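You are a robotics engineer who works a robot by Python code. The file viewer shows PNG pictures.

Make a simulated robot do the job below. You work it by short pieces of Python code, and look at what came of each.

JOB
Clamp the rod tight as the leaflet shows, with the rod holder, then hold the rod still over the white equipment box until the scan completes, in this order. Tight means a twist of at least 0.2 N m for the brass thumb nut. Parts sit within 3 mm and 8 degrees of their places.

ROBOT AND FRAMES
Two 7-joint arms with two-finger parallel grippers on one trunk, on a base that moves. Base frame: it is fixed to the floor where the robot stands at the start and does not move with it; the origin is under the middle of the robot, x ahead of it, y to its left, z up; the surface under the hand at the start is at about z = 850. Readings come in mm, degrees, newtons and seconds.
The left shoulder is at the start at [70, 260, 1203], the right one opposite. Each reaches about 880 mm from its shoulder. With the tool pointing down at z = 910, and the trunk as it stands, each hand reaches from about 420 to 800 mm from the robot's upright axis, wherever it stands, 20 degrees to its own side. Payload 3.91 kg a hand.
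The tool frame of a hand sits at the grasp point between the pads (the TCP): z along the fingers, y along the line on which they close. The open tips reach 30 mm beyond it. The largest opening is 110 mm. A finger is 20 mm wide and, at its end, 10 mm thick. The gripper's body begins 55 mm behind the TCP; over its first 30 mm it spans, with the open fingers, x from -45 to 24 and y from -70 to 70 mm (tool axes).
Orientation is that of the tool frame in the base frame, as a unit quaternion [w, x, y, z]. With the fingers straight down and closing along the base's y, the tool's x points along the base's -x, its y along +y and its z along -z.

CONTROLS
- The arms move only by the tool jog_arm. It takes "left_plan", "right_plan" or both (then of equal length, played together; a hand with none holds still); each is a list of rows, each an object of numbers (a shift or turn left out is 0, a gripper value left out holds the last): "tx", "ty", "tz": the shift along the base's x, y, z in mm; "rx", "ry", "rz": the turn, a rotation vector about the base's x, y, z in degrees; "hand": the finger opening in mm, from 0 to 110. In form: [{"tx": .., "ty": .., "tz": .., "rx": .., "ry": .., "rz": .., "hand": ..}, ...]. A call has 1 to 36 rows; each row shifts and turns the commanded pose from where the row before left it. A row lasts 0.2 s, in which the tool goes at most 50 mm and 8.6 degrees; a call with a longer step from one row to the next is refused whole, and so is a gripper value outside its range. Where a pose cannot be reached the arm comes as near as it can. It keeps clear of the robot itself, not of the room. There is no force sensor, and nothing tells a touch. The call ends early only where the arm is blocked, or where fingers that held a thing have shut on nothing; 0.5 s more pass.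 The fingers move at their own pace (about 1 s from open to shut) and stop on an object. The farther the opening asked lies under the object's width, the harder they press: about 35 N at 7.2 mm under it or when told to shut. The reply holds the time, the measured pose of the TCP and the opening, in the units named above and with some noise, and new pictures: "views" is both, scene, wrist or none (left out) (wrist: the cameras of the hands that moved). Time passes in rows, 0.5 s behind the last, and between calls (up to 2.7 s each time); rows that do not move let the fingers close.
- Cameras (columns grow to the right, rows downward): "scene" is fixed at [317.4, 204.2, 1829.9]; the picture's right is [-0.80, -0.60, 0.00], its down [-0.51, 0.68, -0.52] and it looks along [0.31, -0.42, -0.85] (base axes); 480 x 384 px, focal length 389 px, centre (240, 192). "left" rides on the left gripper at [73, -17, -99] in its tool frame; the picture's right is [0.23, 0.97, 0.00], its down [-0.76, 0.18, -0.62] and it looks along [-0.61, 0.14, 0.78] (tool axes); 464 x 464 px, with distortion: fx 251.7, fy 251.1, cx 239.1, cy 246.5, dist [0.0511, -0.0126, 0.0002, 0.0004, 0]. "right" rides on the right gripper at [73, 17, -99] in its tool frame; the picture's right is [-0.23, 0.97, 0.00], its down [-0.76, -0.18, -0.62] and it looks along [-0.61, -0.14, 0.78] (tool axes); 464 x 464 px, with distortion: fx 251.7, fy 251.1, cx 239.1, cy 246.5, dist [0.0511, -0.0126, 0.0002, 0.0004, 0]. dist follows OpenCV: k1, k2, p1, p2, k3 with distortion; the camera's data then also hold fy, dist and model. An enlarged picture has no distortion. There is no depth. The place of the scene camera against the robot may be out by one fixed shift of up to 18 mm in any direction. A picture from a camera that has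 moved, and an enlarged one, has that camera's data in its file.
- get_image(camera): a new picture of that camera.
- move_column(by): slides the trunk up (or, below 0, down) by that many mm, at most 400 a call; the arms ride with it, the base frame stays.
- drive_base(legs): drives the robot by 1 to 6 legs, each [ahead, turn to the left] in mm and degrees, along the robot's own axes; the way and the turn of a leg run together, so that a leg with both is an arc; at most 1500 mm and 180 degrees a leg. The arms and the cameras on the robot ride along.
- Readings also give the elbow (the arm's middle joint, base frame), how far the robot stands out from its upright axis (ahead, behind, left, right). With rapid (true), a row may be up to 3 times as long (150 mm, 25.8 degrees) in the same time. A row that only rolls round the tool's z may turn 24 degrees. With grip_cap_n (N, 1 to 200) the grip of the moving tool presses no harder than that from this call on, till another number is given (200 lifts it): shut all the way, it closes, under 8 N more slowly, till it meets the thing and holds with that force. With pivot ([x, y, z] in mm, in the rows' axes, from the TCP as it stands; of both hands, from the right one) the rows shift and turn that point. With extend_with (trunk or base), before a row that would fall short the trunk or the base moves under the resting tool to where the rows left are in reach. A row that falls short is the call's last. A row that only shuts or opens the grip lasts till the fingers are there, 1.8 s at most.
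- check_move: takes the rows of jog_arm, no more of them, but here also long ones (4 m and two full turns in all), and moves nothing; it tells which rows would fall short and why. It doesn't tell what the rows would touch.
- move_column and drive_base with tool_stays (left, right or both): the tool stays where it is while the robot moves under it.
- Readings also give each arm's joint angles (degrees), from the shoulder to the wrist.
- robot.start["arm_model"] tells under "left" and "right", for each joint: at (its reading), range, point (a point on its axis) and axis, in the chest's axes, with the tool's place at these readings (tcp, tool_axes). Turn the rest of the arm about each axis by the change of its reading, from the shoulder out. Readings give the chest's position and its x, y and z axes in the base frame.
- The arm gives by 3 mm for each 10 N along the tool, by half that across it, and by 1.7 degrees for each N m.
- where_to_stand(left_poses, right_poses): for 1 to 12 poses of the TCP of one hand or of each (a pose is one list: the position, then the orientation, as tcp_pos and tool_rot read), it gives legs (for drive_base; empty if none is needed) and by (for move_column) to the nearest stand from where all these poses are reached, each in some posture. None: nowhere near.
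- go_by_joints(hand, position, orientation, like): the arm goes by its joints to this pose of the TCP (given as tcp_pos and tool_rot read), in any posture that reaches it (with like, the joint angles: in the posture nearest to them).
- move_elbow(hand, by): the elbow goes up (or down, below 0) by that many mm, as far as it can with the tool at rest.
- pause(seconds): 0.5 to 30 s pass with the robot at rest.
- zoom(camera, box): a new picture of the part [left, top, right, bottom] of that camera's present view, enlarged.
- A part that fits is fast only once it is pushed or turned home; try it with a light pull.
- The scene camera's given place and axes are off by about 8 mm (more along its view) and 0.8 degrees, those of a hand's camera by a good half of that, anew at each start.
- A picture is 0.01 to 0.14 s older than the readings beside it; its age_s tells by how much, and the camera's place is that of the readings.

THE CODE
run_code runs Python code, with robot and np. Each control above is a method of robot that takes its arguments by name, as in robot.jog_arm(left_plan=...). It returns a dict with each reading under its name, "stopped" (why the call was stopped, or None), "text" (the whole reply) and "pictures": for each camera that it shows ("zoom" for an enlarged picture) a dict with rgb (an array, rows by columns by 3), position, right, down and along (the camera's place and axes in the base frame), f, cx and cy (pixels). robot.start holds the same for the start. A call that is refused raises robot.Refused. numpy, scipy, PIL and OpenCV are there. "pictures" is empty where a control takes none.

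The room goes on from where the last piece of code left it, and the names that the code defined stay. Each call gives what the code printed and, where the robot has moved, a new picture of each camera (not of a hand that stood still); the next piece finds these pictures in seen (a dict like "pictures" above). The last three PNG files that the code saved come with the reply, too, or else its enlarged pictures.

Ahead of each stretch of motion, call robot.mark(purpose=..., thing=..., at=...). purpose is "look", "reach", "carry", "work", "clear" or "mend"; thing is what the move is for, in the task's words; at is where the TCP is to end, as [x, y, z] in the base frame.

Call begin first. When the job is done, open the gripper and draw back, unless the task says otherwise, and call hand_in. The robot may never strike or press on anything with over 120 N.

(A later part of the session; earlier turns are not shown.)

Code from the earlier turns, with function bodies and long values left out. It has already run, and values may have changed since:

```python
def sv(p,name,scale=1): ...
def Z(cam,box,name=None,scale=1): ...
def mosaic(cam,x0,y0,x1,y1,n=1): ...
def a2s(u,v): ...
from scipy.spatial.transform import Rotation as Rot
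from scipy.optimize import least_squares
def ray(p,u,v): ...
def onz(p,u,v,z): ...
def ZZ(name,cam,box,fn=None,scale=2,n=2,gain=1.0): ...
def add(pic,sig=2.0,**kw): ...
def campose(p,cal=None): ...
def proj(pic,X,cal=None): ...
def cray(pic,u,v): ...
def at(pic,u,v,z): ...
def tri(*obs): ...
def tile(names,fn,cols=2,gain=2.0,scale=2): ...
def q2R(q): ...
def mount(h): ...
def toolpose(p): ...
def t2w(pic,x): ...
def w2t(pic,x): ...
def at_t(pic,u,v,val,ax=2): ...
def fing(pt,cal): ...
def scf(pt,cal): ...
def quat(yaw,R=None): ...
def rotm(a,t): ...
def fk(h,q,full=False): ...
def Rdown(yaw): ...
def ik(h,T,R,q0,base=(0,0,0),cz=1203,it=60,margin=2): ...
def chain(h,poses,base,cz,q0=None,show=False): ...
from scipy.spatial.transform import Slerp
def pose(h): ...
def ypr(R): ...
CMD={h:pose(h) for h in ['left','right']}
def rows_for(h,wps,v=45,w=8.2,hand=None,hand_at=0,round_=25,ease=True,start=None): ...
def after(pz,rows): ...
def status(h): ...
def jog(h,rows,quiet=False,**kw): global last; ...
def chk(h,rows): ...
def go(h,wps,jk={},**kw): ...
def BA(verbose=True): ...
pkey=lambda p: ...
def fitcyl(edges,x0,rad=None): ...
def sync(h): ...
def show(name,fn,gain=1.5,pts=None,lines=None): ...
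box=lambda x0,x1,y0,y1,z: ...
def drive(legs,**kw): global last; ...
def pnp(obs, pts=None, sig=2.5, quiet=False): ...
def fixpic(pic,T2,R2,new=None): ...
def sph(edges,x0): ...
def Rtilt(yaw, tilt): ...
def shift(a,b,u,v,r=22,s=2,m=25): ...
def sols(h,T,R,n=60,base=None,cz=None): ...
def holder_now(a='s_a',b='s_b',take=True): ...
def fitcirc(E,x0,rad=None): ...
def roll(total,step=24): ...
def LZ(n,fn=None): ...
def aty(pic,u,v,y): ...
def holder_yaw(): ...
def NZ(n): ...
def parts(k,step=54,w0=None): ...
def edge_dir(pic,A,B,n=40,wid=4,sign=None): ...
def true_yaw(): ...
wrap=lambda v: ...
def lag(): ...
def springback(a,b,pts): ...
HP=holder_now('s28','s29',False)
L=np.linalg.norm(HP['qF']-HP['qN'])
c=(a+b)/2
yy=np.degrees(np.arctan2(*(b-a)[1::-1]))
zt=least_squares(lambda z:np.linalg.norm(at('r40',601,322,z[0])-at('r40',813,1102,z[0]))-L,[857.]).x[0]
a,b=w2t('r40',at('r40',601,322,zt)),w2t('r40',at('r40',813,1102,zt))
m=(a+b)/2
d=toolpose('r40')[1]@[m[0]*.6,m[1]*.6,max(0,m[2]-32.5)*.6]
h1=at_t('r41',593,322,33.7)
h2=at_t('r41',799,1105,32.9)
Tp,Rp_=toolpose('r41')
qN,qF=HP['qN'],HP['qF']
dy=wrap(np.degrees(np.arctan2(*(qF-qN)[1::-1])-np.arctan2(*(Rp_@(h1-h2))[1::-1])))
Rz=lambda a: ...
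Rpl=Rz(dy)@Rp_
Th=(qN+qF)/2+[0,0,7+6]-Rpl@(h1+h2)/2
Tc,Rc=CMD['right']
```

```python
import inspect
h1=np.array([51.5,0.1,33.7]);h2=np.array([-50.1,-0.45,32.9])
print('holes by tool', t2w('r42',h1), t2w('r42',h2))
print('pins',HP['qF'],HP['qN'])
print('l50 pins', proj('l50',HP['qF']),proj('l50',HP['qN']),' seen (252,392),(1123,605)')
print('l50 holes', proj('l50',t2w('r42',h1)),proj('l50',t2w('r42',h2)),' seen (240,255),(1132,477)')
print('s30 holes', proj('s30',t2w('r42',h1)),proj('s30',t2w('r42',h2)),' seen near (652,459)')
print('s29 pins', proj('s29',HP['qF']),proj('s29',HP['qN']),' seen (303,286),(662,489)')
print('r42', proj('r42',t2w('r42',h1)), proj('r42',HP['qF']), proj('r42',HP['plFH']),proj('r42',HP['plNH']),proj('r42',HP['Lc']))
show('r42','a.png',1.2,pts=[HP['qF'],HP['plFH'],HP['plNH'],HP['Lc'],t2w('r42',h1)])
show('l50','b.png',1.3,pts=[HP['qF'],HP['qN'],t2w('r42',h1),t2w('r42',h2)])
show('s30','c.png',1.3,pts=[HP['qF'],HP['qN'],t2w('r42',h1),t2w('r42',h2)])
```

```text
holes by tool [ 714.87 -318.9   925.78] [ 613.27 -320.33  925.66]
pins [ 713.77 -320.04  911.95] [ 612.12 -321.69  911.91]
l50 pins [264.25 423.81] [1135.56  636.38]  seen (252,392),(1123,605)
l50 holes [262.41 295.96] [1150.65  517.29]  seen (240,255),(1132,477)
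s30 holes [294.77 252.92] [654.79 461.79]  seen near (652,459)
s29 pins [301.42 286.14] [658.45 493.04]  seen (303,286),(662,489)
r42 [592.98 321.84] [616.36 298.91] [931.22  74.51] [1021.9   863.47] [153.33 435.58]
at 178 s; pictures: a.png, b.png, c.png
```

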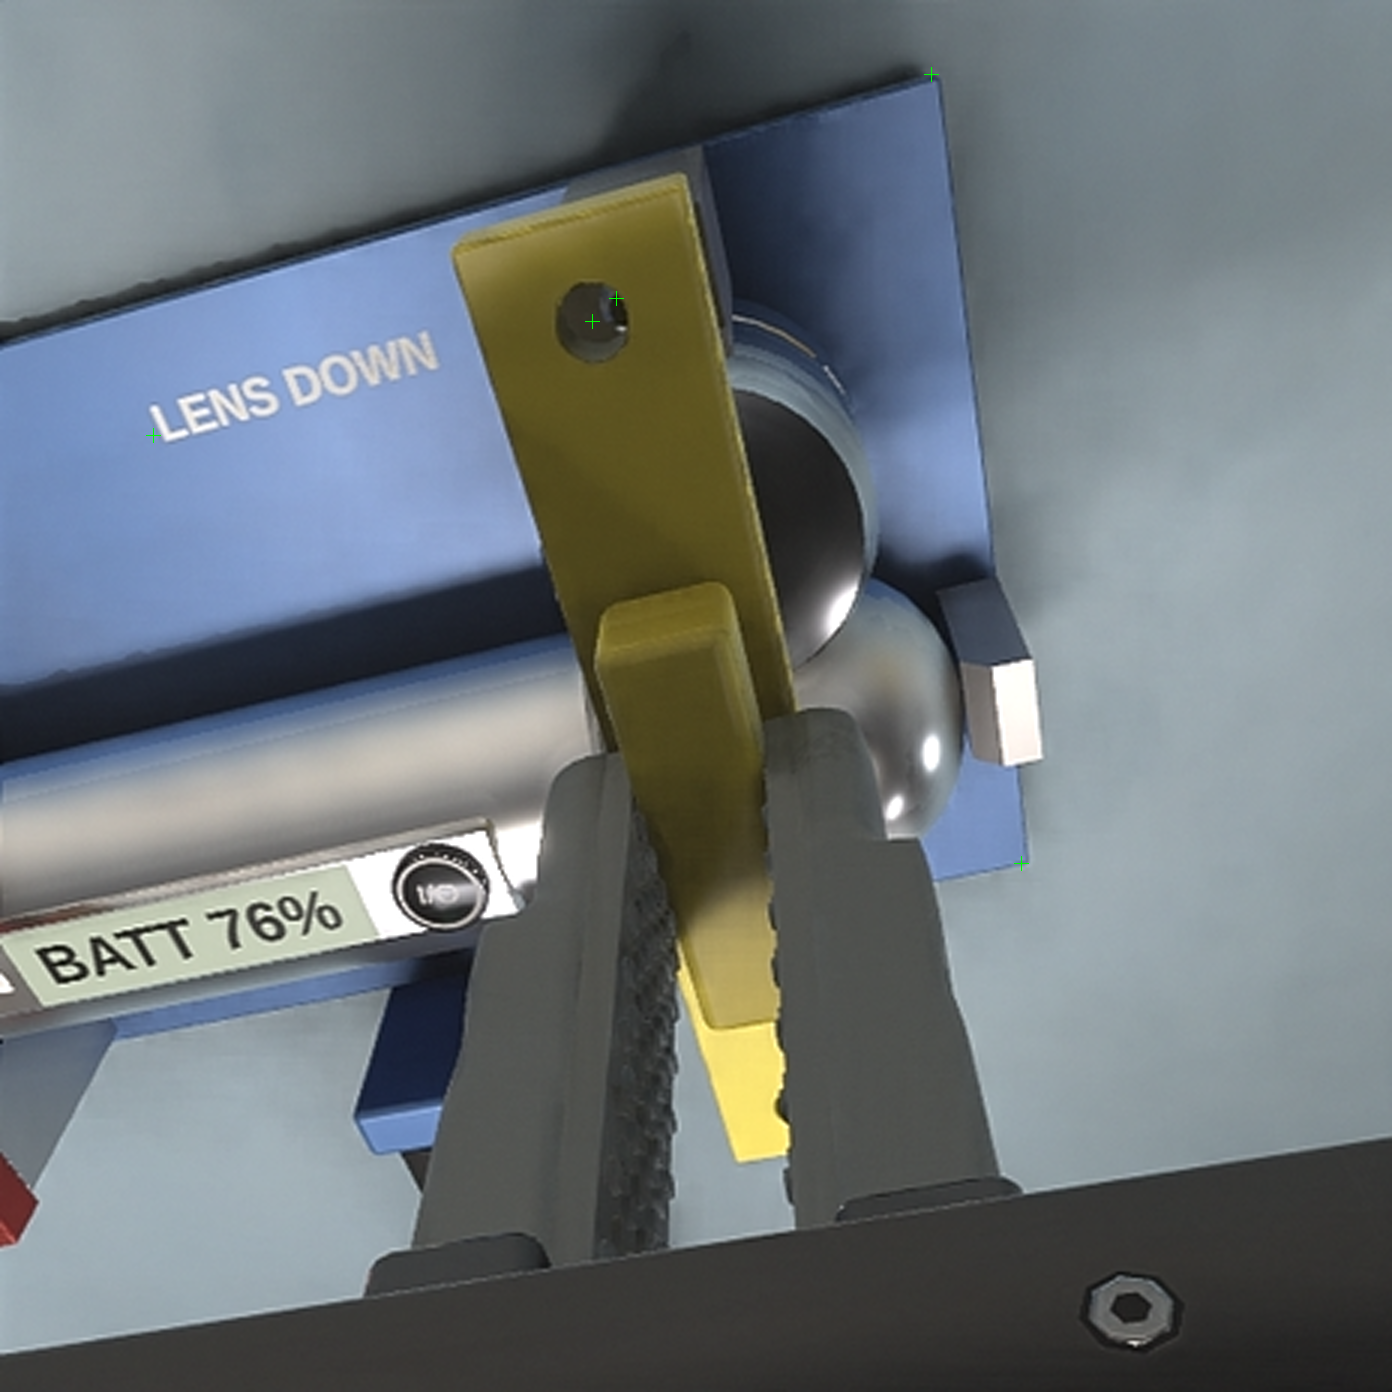

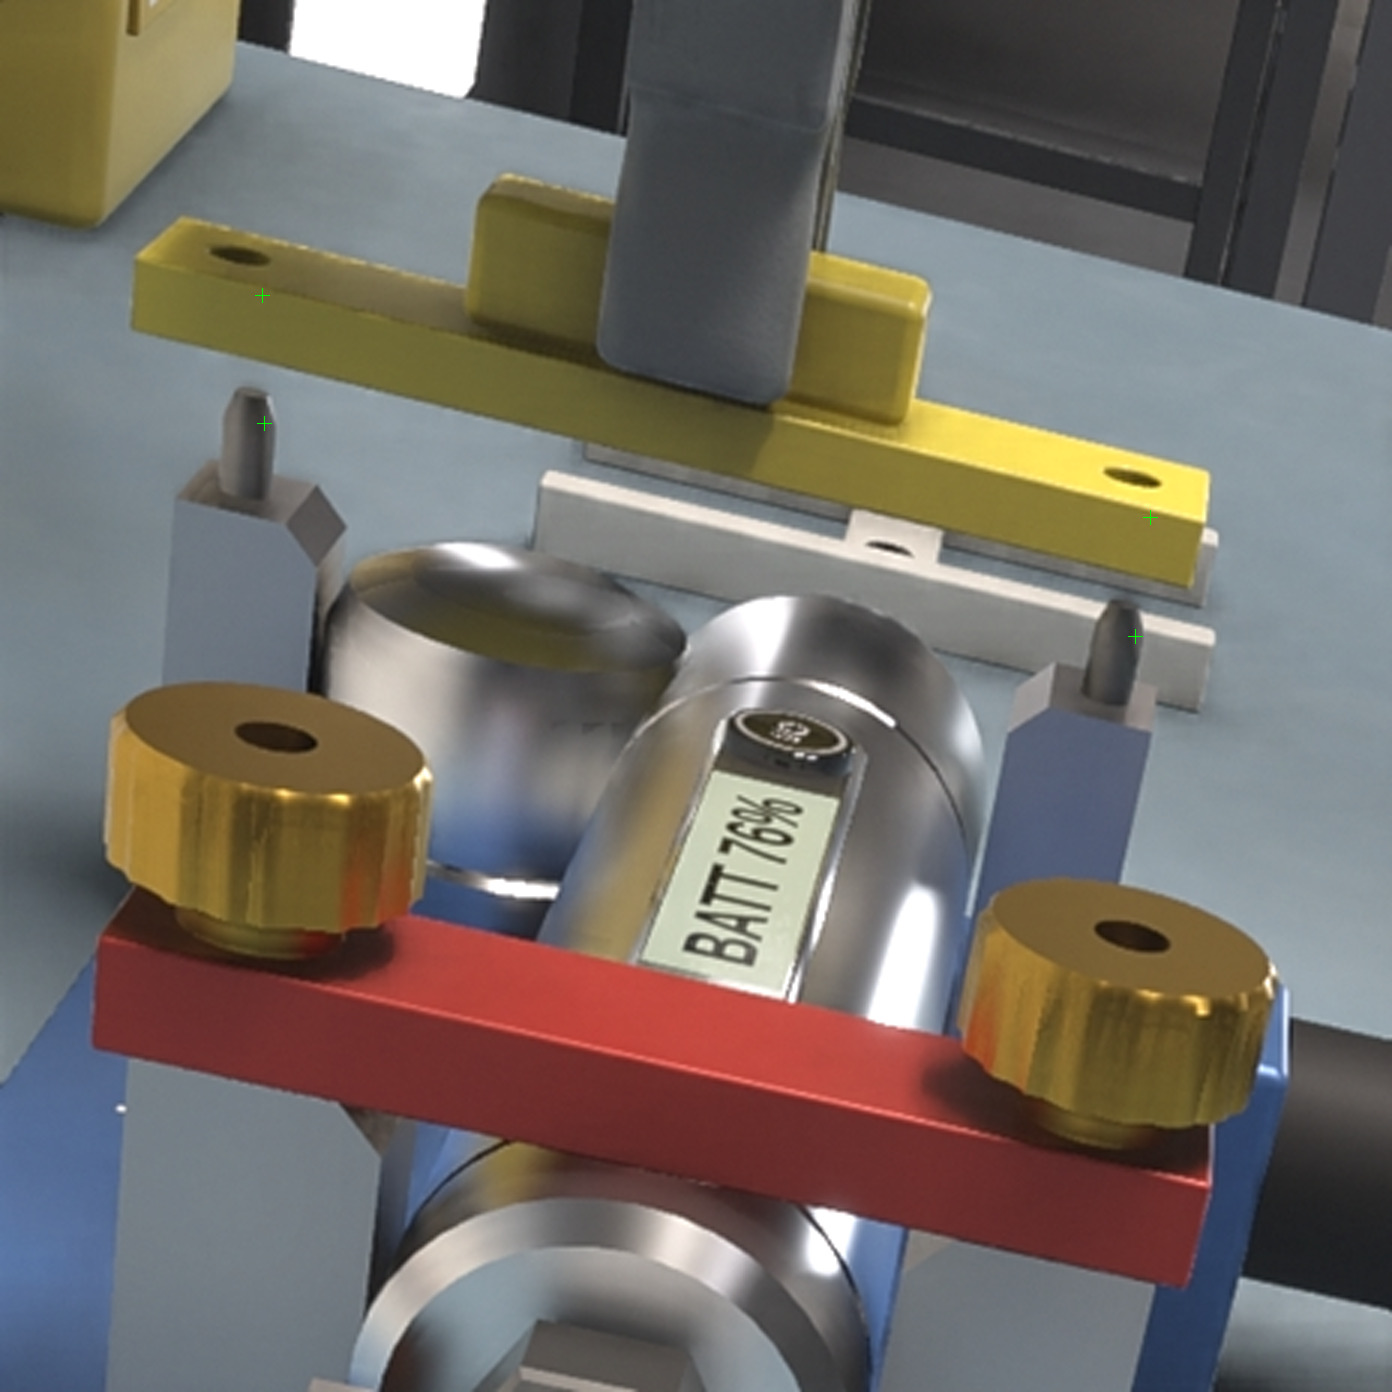

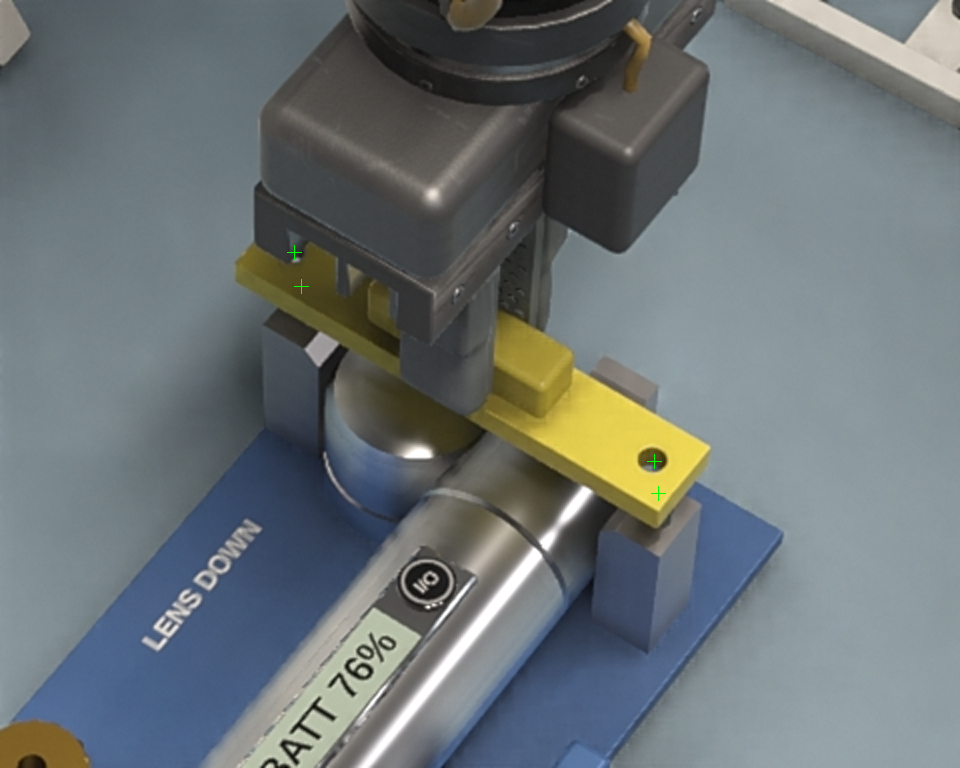

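```python
robot.mark(purpose='carry',thing='yellow bar',at=[660,-323.2,940])
jog('right',[{'tx':-1.9,'ty':-2.1,'tz':-3.5}])
ZZ('r43','right',[110,60,370,320],scale=3); ZZ('l51','left',[160,110,250,200],scale=3); ZZ('s31','scene',[220,145,300,209],scale=2)
print('holes by tool', t2w('r43',h1), t2w('r43',h2))
show('r43','a.png',1.3,pts=[HP['plFH'],HP['plNH'],HP['Lc']])
show('l51','b.png',1.3)
show('s31','c.png',1.3,pts=[HP['qF'],HP['qN'],t2w('r43',h1),t2w('r43',h2)])
```

```text
right cmd [ 660.1  -323.21  954.72] [-178.76    0.11   -0.43] | cam [ 661.64 -322.5   956.33] [-179.      0.27   -0.59] | read [ 659.9 -320.9  956.9] w 12.4 q [  96   22 -113  128  -70   -9   23] t 178.7
holes by tool [ 713.47 -321.55  923.16] [ 611.88 -322.77  922.92]
at 179 s; pictures: scene, a.png, b.png, c.png
```

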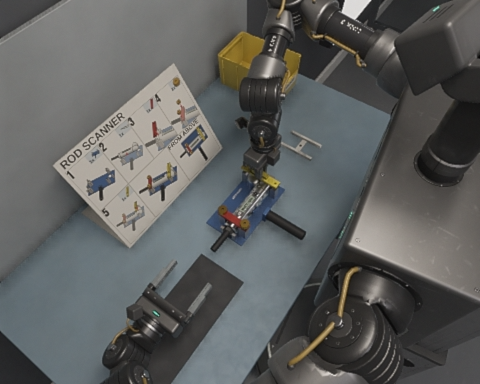

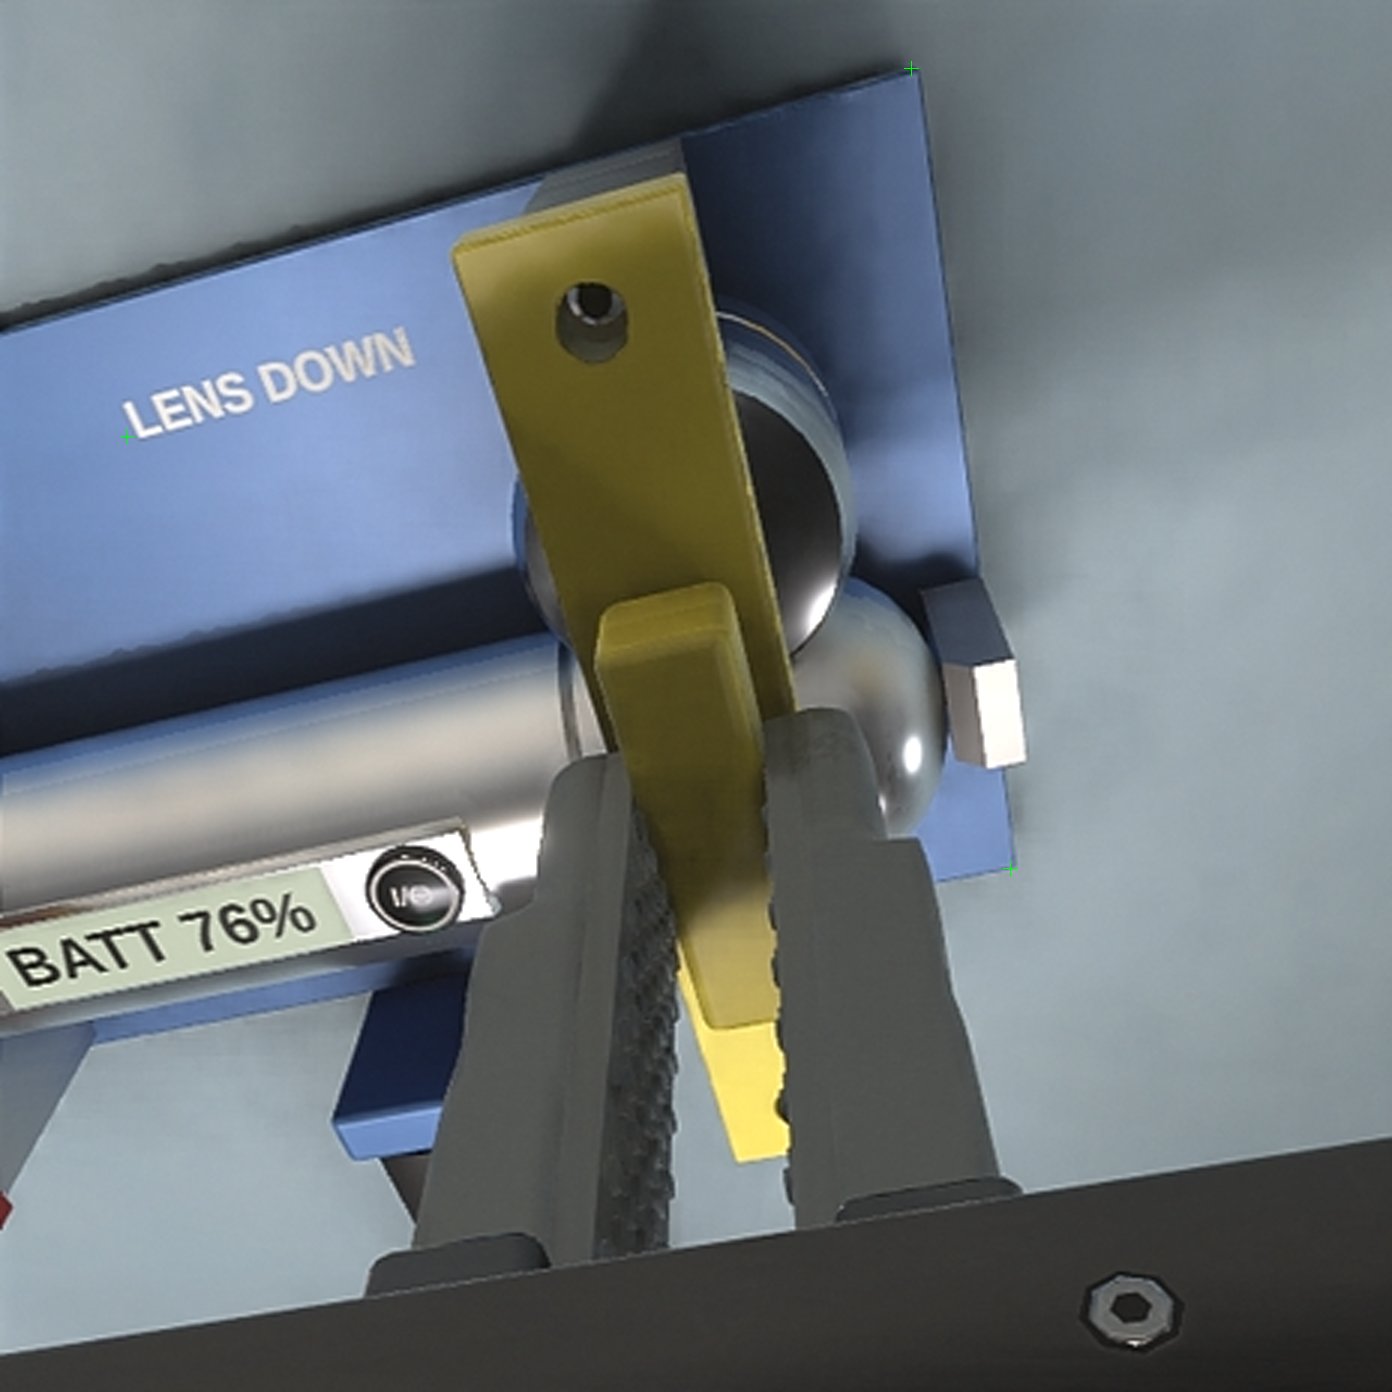

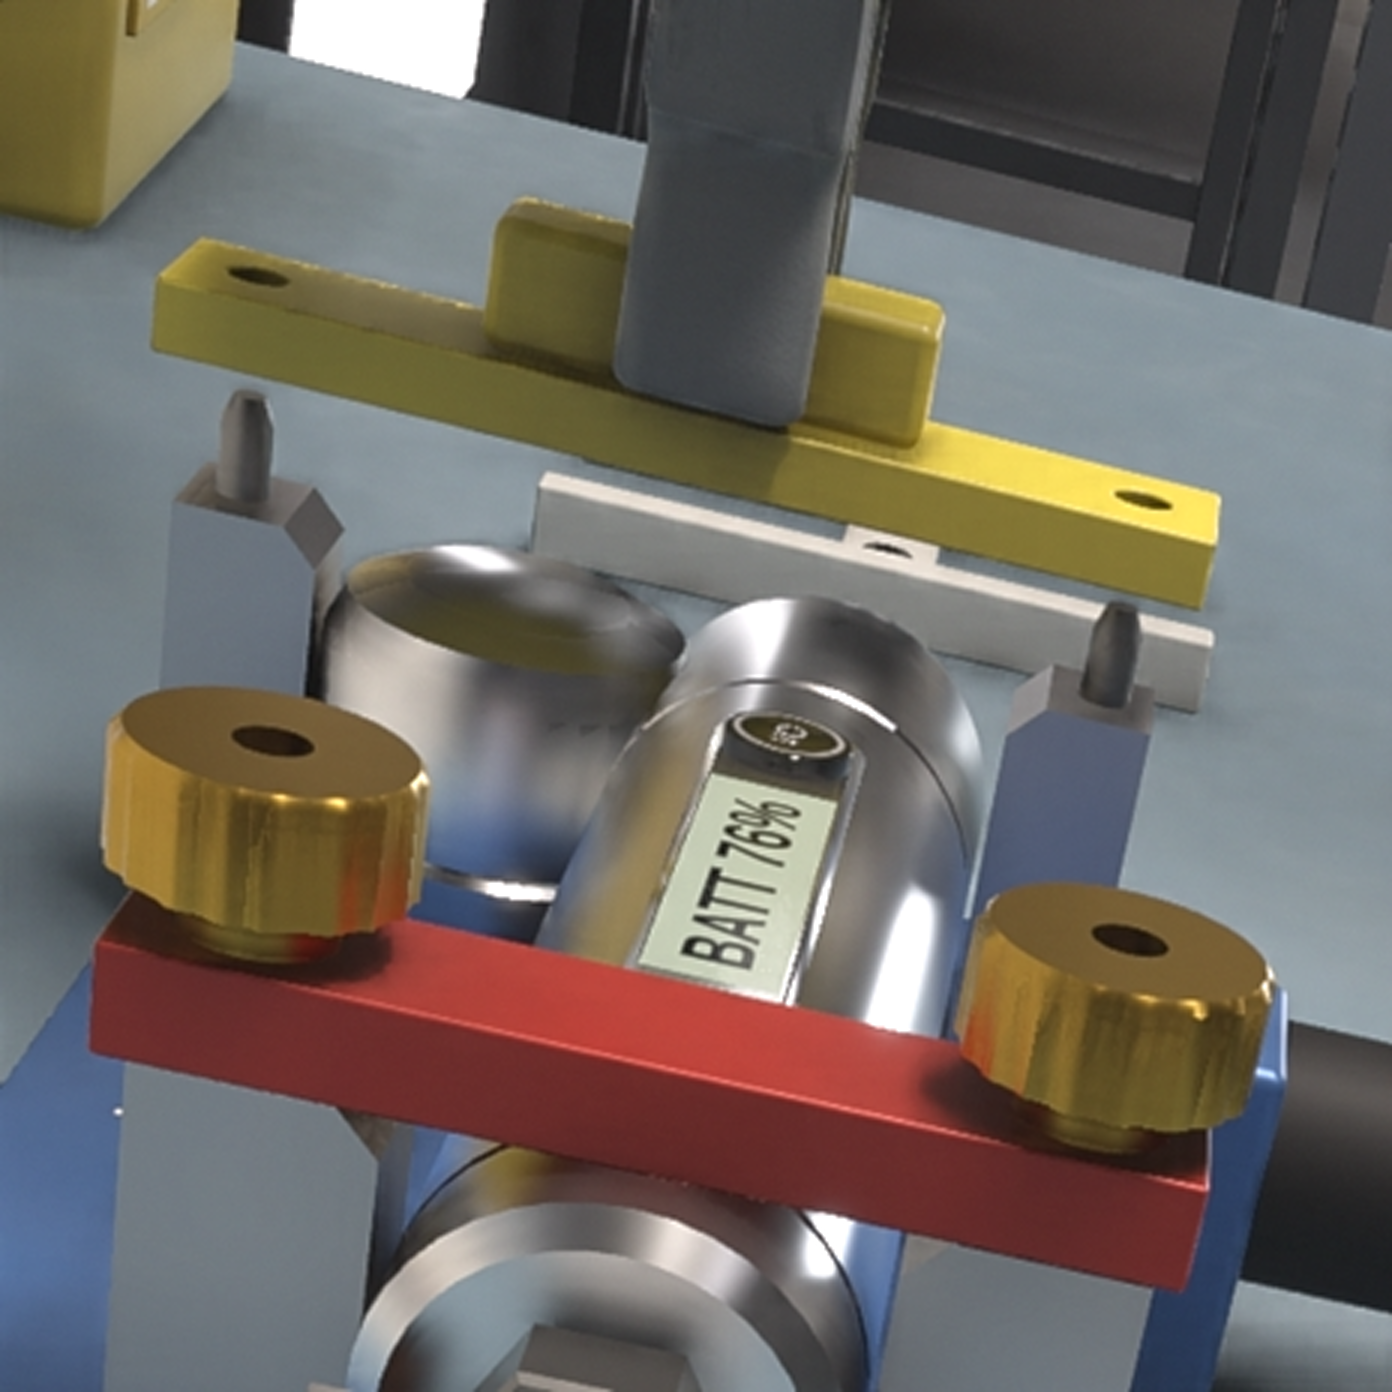

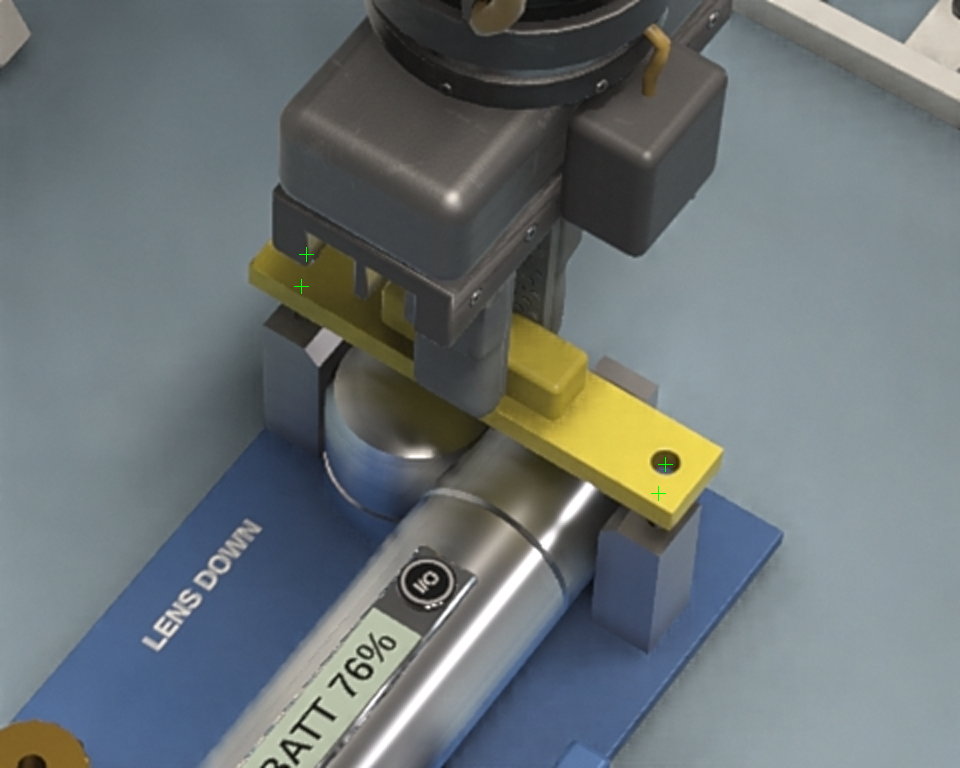

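```python
print('expected pin', proj('r43',t2w('r43',h1+[0,0,11])))
X=at('r43',594,298,t2w('r43',h1)[2]-11.2); print('pin-hole',X-t2w('r43',h1))
for (hu,hv),(pu,pv),y in [((260,276),(249,395),-320),((1143,499),(1121,607),-321.7)]:
    print(aty('l51',pu,pv,y)-aty('l51',hu,hv,y))
print(at('s29',662,489,912)-at('s31',666,462,923))
```

```text
expected pin [600.08 295.08]
pin-hole [ -0.04   0.74 -11.2 ]
[  0.18   0.   -12.87]
[ -0.07   0.   -12.32]
[  0.03   0.32 -11.  ]
at 179 s; pictures: none, as the robot has not moved
```

```python
robot.mark(purpose='work',thing='yellow bar',at=[660.1,-322.7,939])
jog('right',[{'ty':0.6,'tz':-3},{'tz':-3.5},{'tz':-3.5},{'tz':-3},{'tz':-2.5}])
ZZ('r44','right',[110,60,370,320],scale=3); ZZ('l52','left',[160,110,250,200],scale=3)
print('holes by tool', t2w('r44',h1), t2w('r44',h2))
show('r44','a.png',1.3,pts=[HP['plFH'],HP['plNH'],HP['Lc']])
show('l52','b.png',1.3)
```

```text
right cmd [ 660.1  -322.61  939.22] [-178.76    0.11   -0.43] | cam [ 660.74 -321.12  940.65] [-178.99    0.21   -0.48] | read [ 661.4 -321.3  941.2] w 12.4 q [  94   21 -114  127  -69  -11   22] t 180.0
holes by tool [ 712.51 -320.19  907.39] [ 610.92 -321.43  907.34]
at 180 s; pictures: scene, right, a.png, b.png
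```

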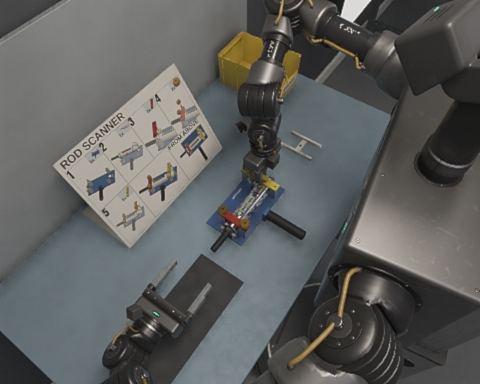

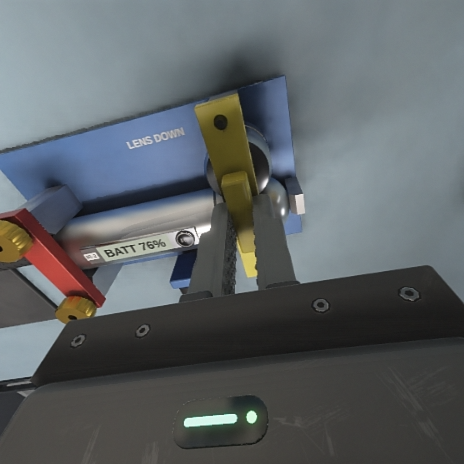

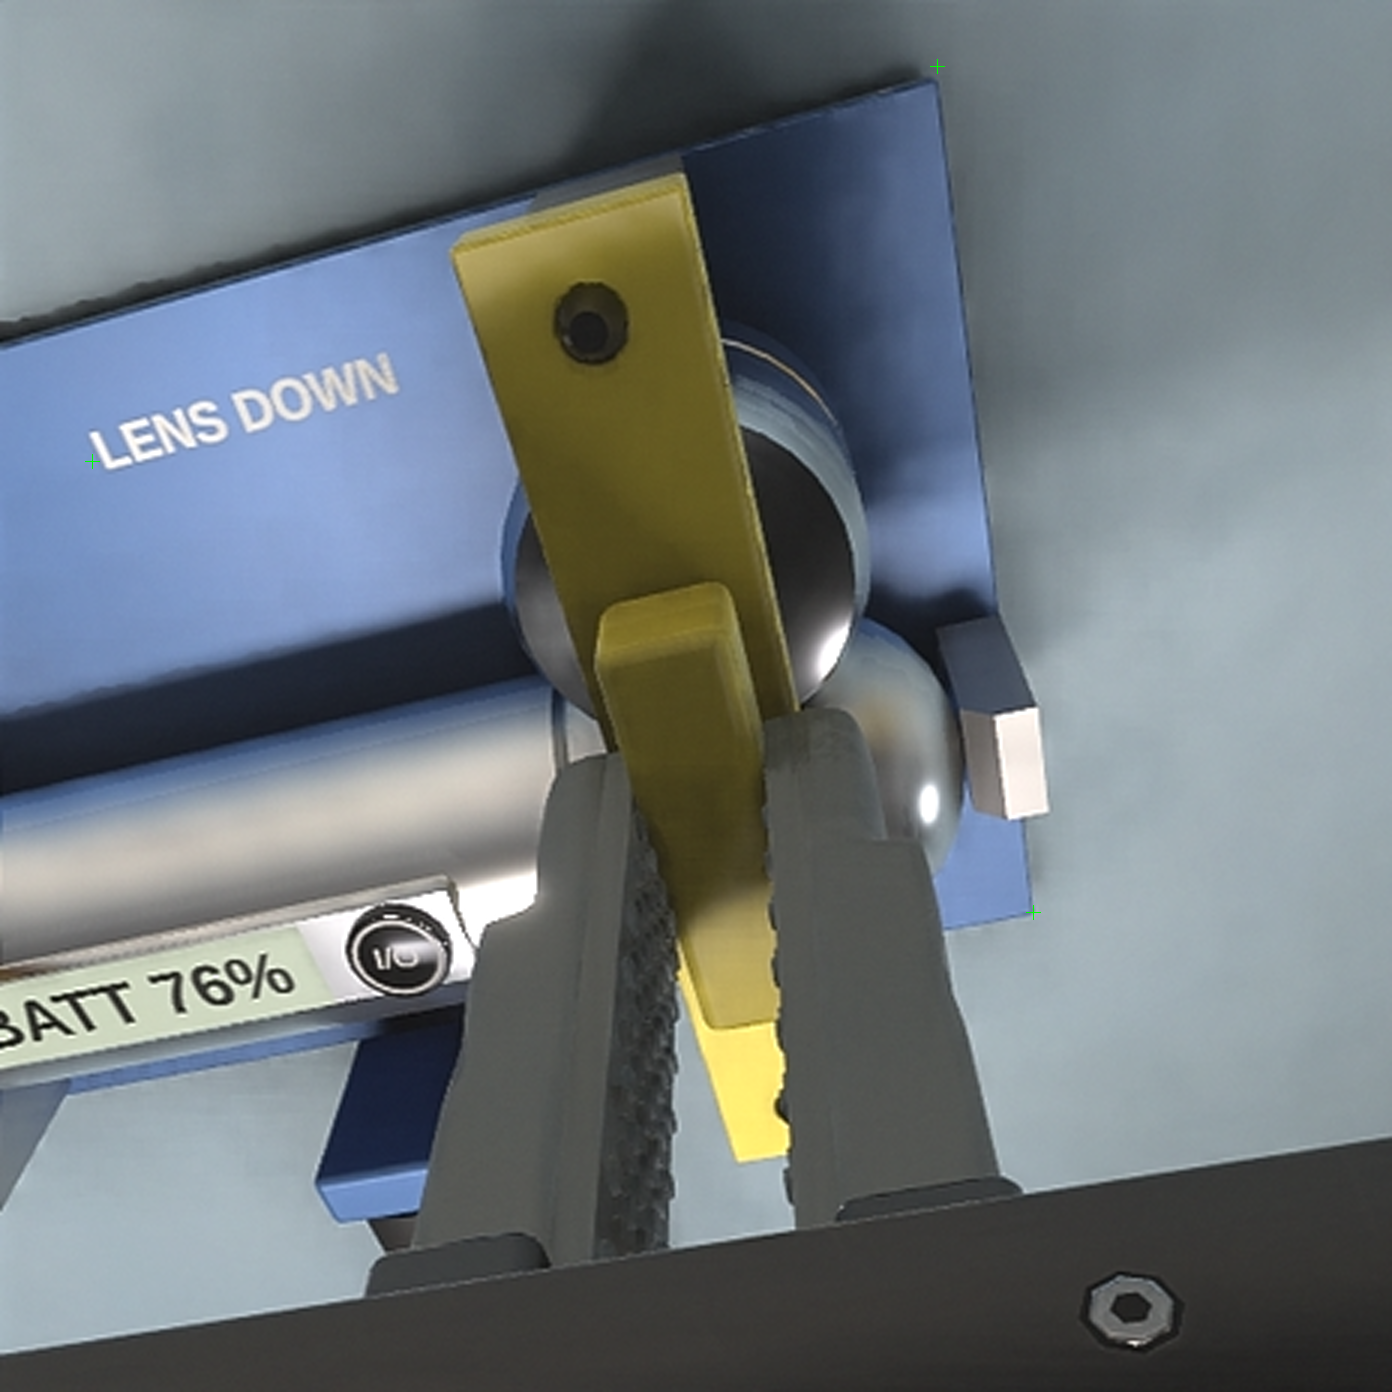

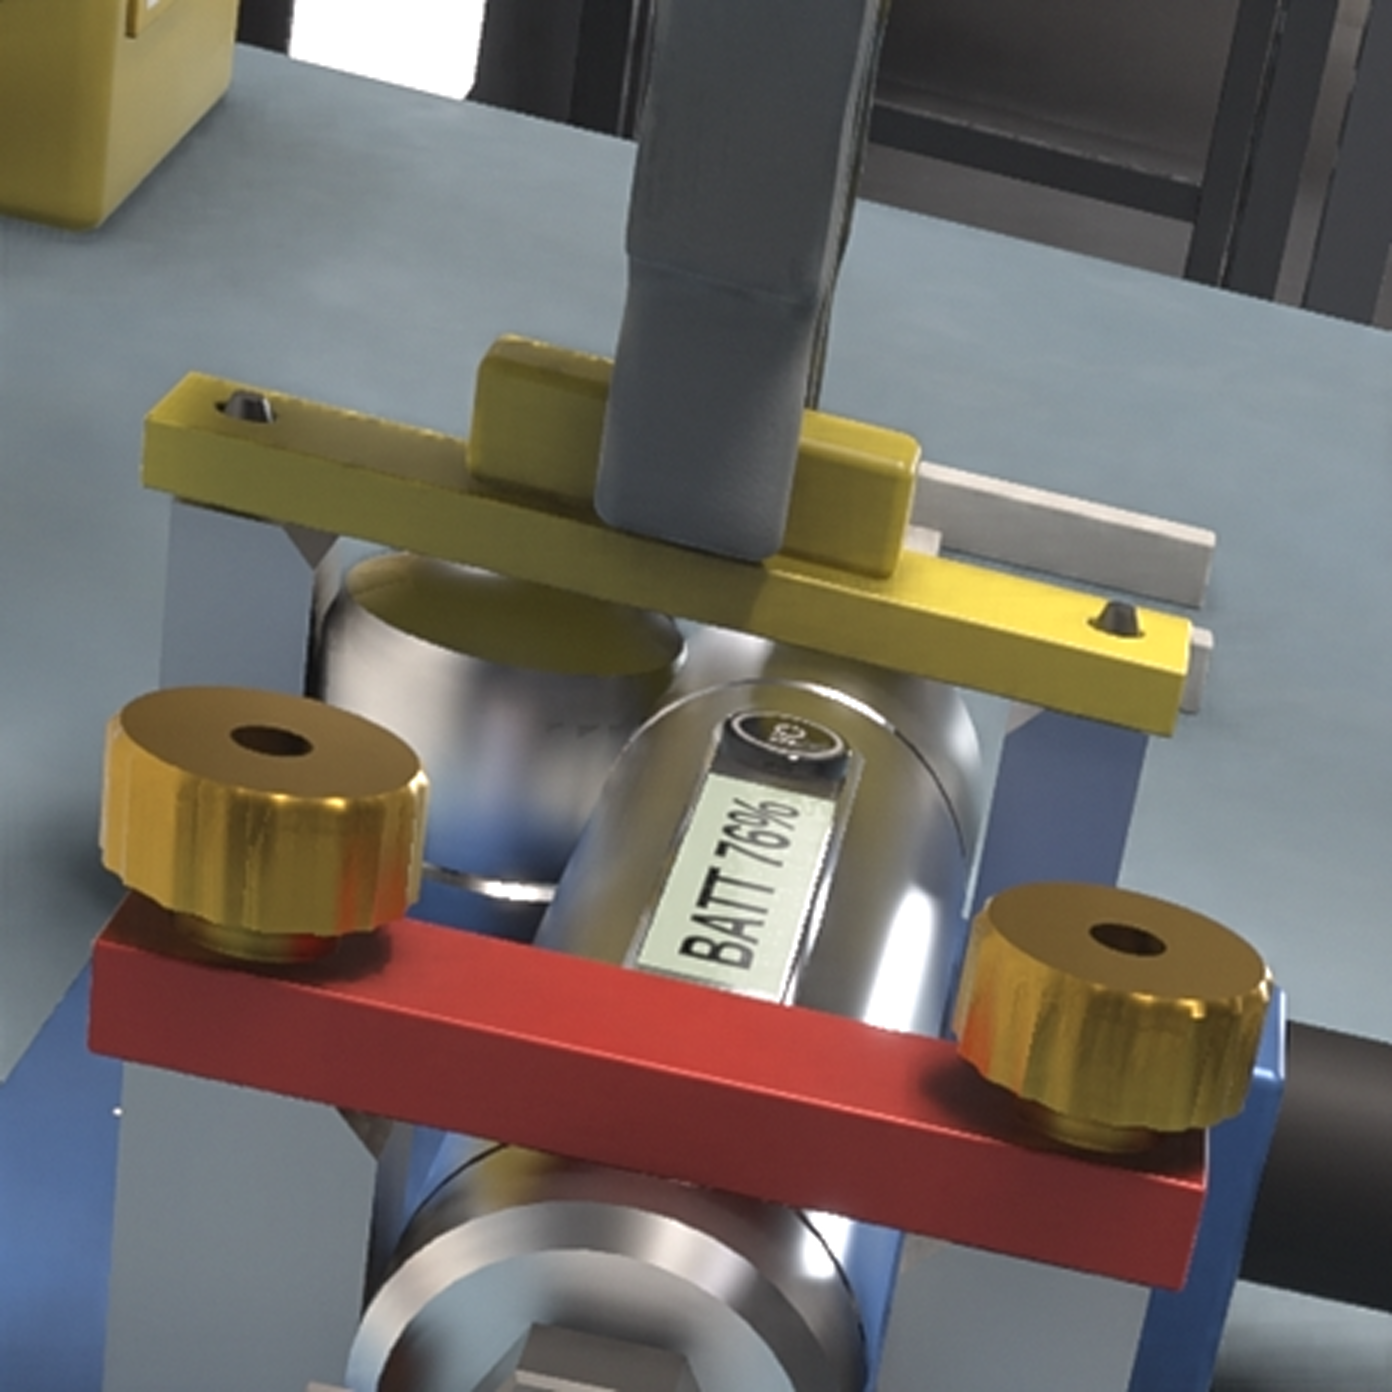

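```python
jog('right',[{'tz':-3},{'tz':-3},{'tz':-2.5}])
ZZ('r45','right',[110,60,370,320],scale=3); ZZ('l53','left',[160,110,250,200],scale=3)
print('holes by tool', t2w('r45',h1), t2w('r45',h2))
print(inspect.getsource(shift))
for nm,(u,v) in dict(farend=(150,450),nearend=(1180,700),block=(480,360),finger=(610,510),red=(95,990),red2=(1190,1270)).items():
    print(nm,shift('l52','l53',u,v,40,30))
show('r45','a.png',1.3)
show('l53','b.png',1.3)
```

```text
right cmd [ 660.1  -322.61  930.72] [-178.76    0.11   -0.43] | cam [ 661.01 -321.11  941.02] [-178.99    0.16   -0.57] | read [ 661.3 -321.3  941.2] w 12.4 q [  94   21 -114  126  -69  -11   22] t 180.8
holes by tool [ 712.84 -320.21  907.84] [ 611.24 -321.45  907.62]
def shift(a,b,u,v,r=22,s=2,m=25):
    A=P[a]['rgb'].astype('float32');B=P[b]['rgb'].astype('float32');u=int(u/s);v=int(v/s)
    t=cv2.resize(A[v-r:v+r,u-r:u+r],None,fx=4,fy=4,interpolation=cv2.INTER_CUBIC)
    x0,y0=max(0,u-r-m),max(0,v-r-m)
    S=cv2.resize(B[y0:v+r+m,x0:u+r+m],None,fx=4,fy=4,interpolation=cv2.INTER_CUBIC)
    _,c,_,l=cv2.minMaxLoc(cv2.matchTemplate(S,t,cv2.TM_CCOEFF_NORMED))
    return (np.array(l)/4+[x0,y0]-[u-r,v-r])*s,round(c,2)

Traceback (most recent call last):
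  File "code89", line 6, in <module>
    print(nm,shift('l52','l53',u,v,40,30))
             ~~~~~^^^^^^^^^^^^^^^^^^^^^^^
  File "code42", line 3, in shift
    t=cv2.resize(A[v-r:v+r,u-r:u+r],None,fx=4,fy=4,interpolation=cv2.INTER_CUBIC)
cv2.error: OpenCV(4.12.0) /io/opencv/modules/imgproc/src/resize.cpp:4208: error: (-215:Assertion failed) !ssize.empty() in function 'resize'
at 181 s; pictures: scene, 685_zoom.png, 686_zoom.png, 687_zoom.png
```

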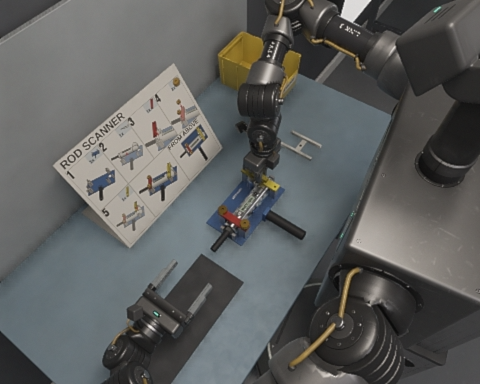

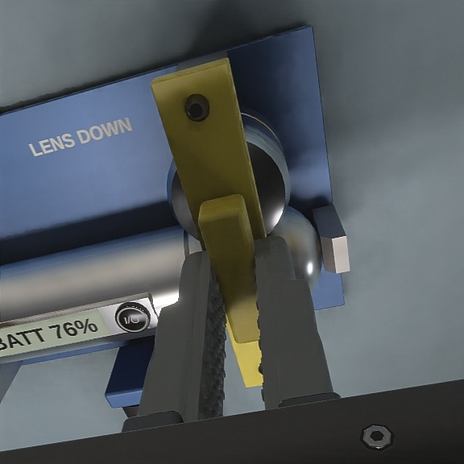

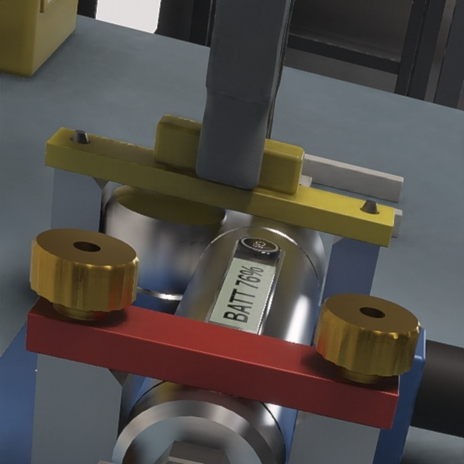

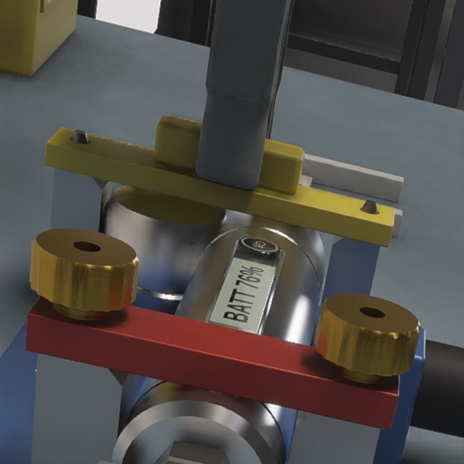

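```python
for nm,(u,v) in dict(farend=(150,450),nearend=(1180,700),block=(480,360),finger=(610,510),red=(95,990),red2=(1190,1270)).items():
    print(nm,shift('l52','l53',u,v,13,3,10))
show('l53','b.png',1.3)
ZZ('s32','scene',[220,145,300,209],scale=2); show('s32','c.png',1.3)
ZZ('l54','left',[162,115,240,193],scale=3,n=4); show('l54','a.png',1.5)
```

```text
farend (array([-6. , 10.5]), 0.99)
nearend (array([-6.  ,  5.25]), 0.98)
block (array([-6.  ,  8.25]), 0.99)
finger (array([-6.75,  8.25]), 0.98)
red (array([-11.25,   6.  ]), 0.99)
red2 (array([-9.75, -2.25]), 0.99)
at 181 s; pictures: b.png, c.png, a.png
```

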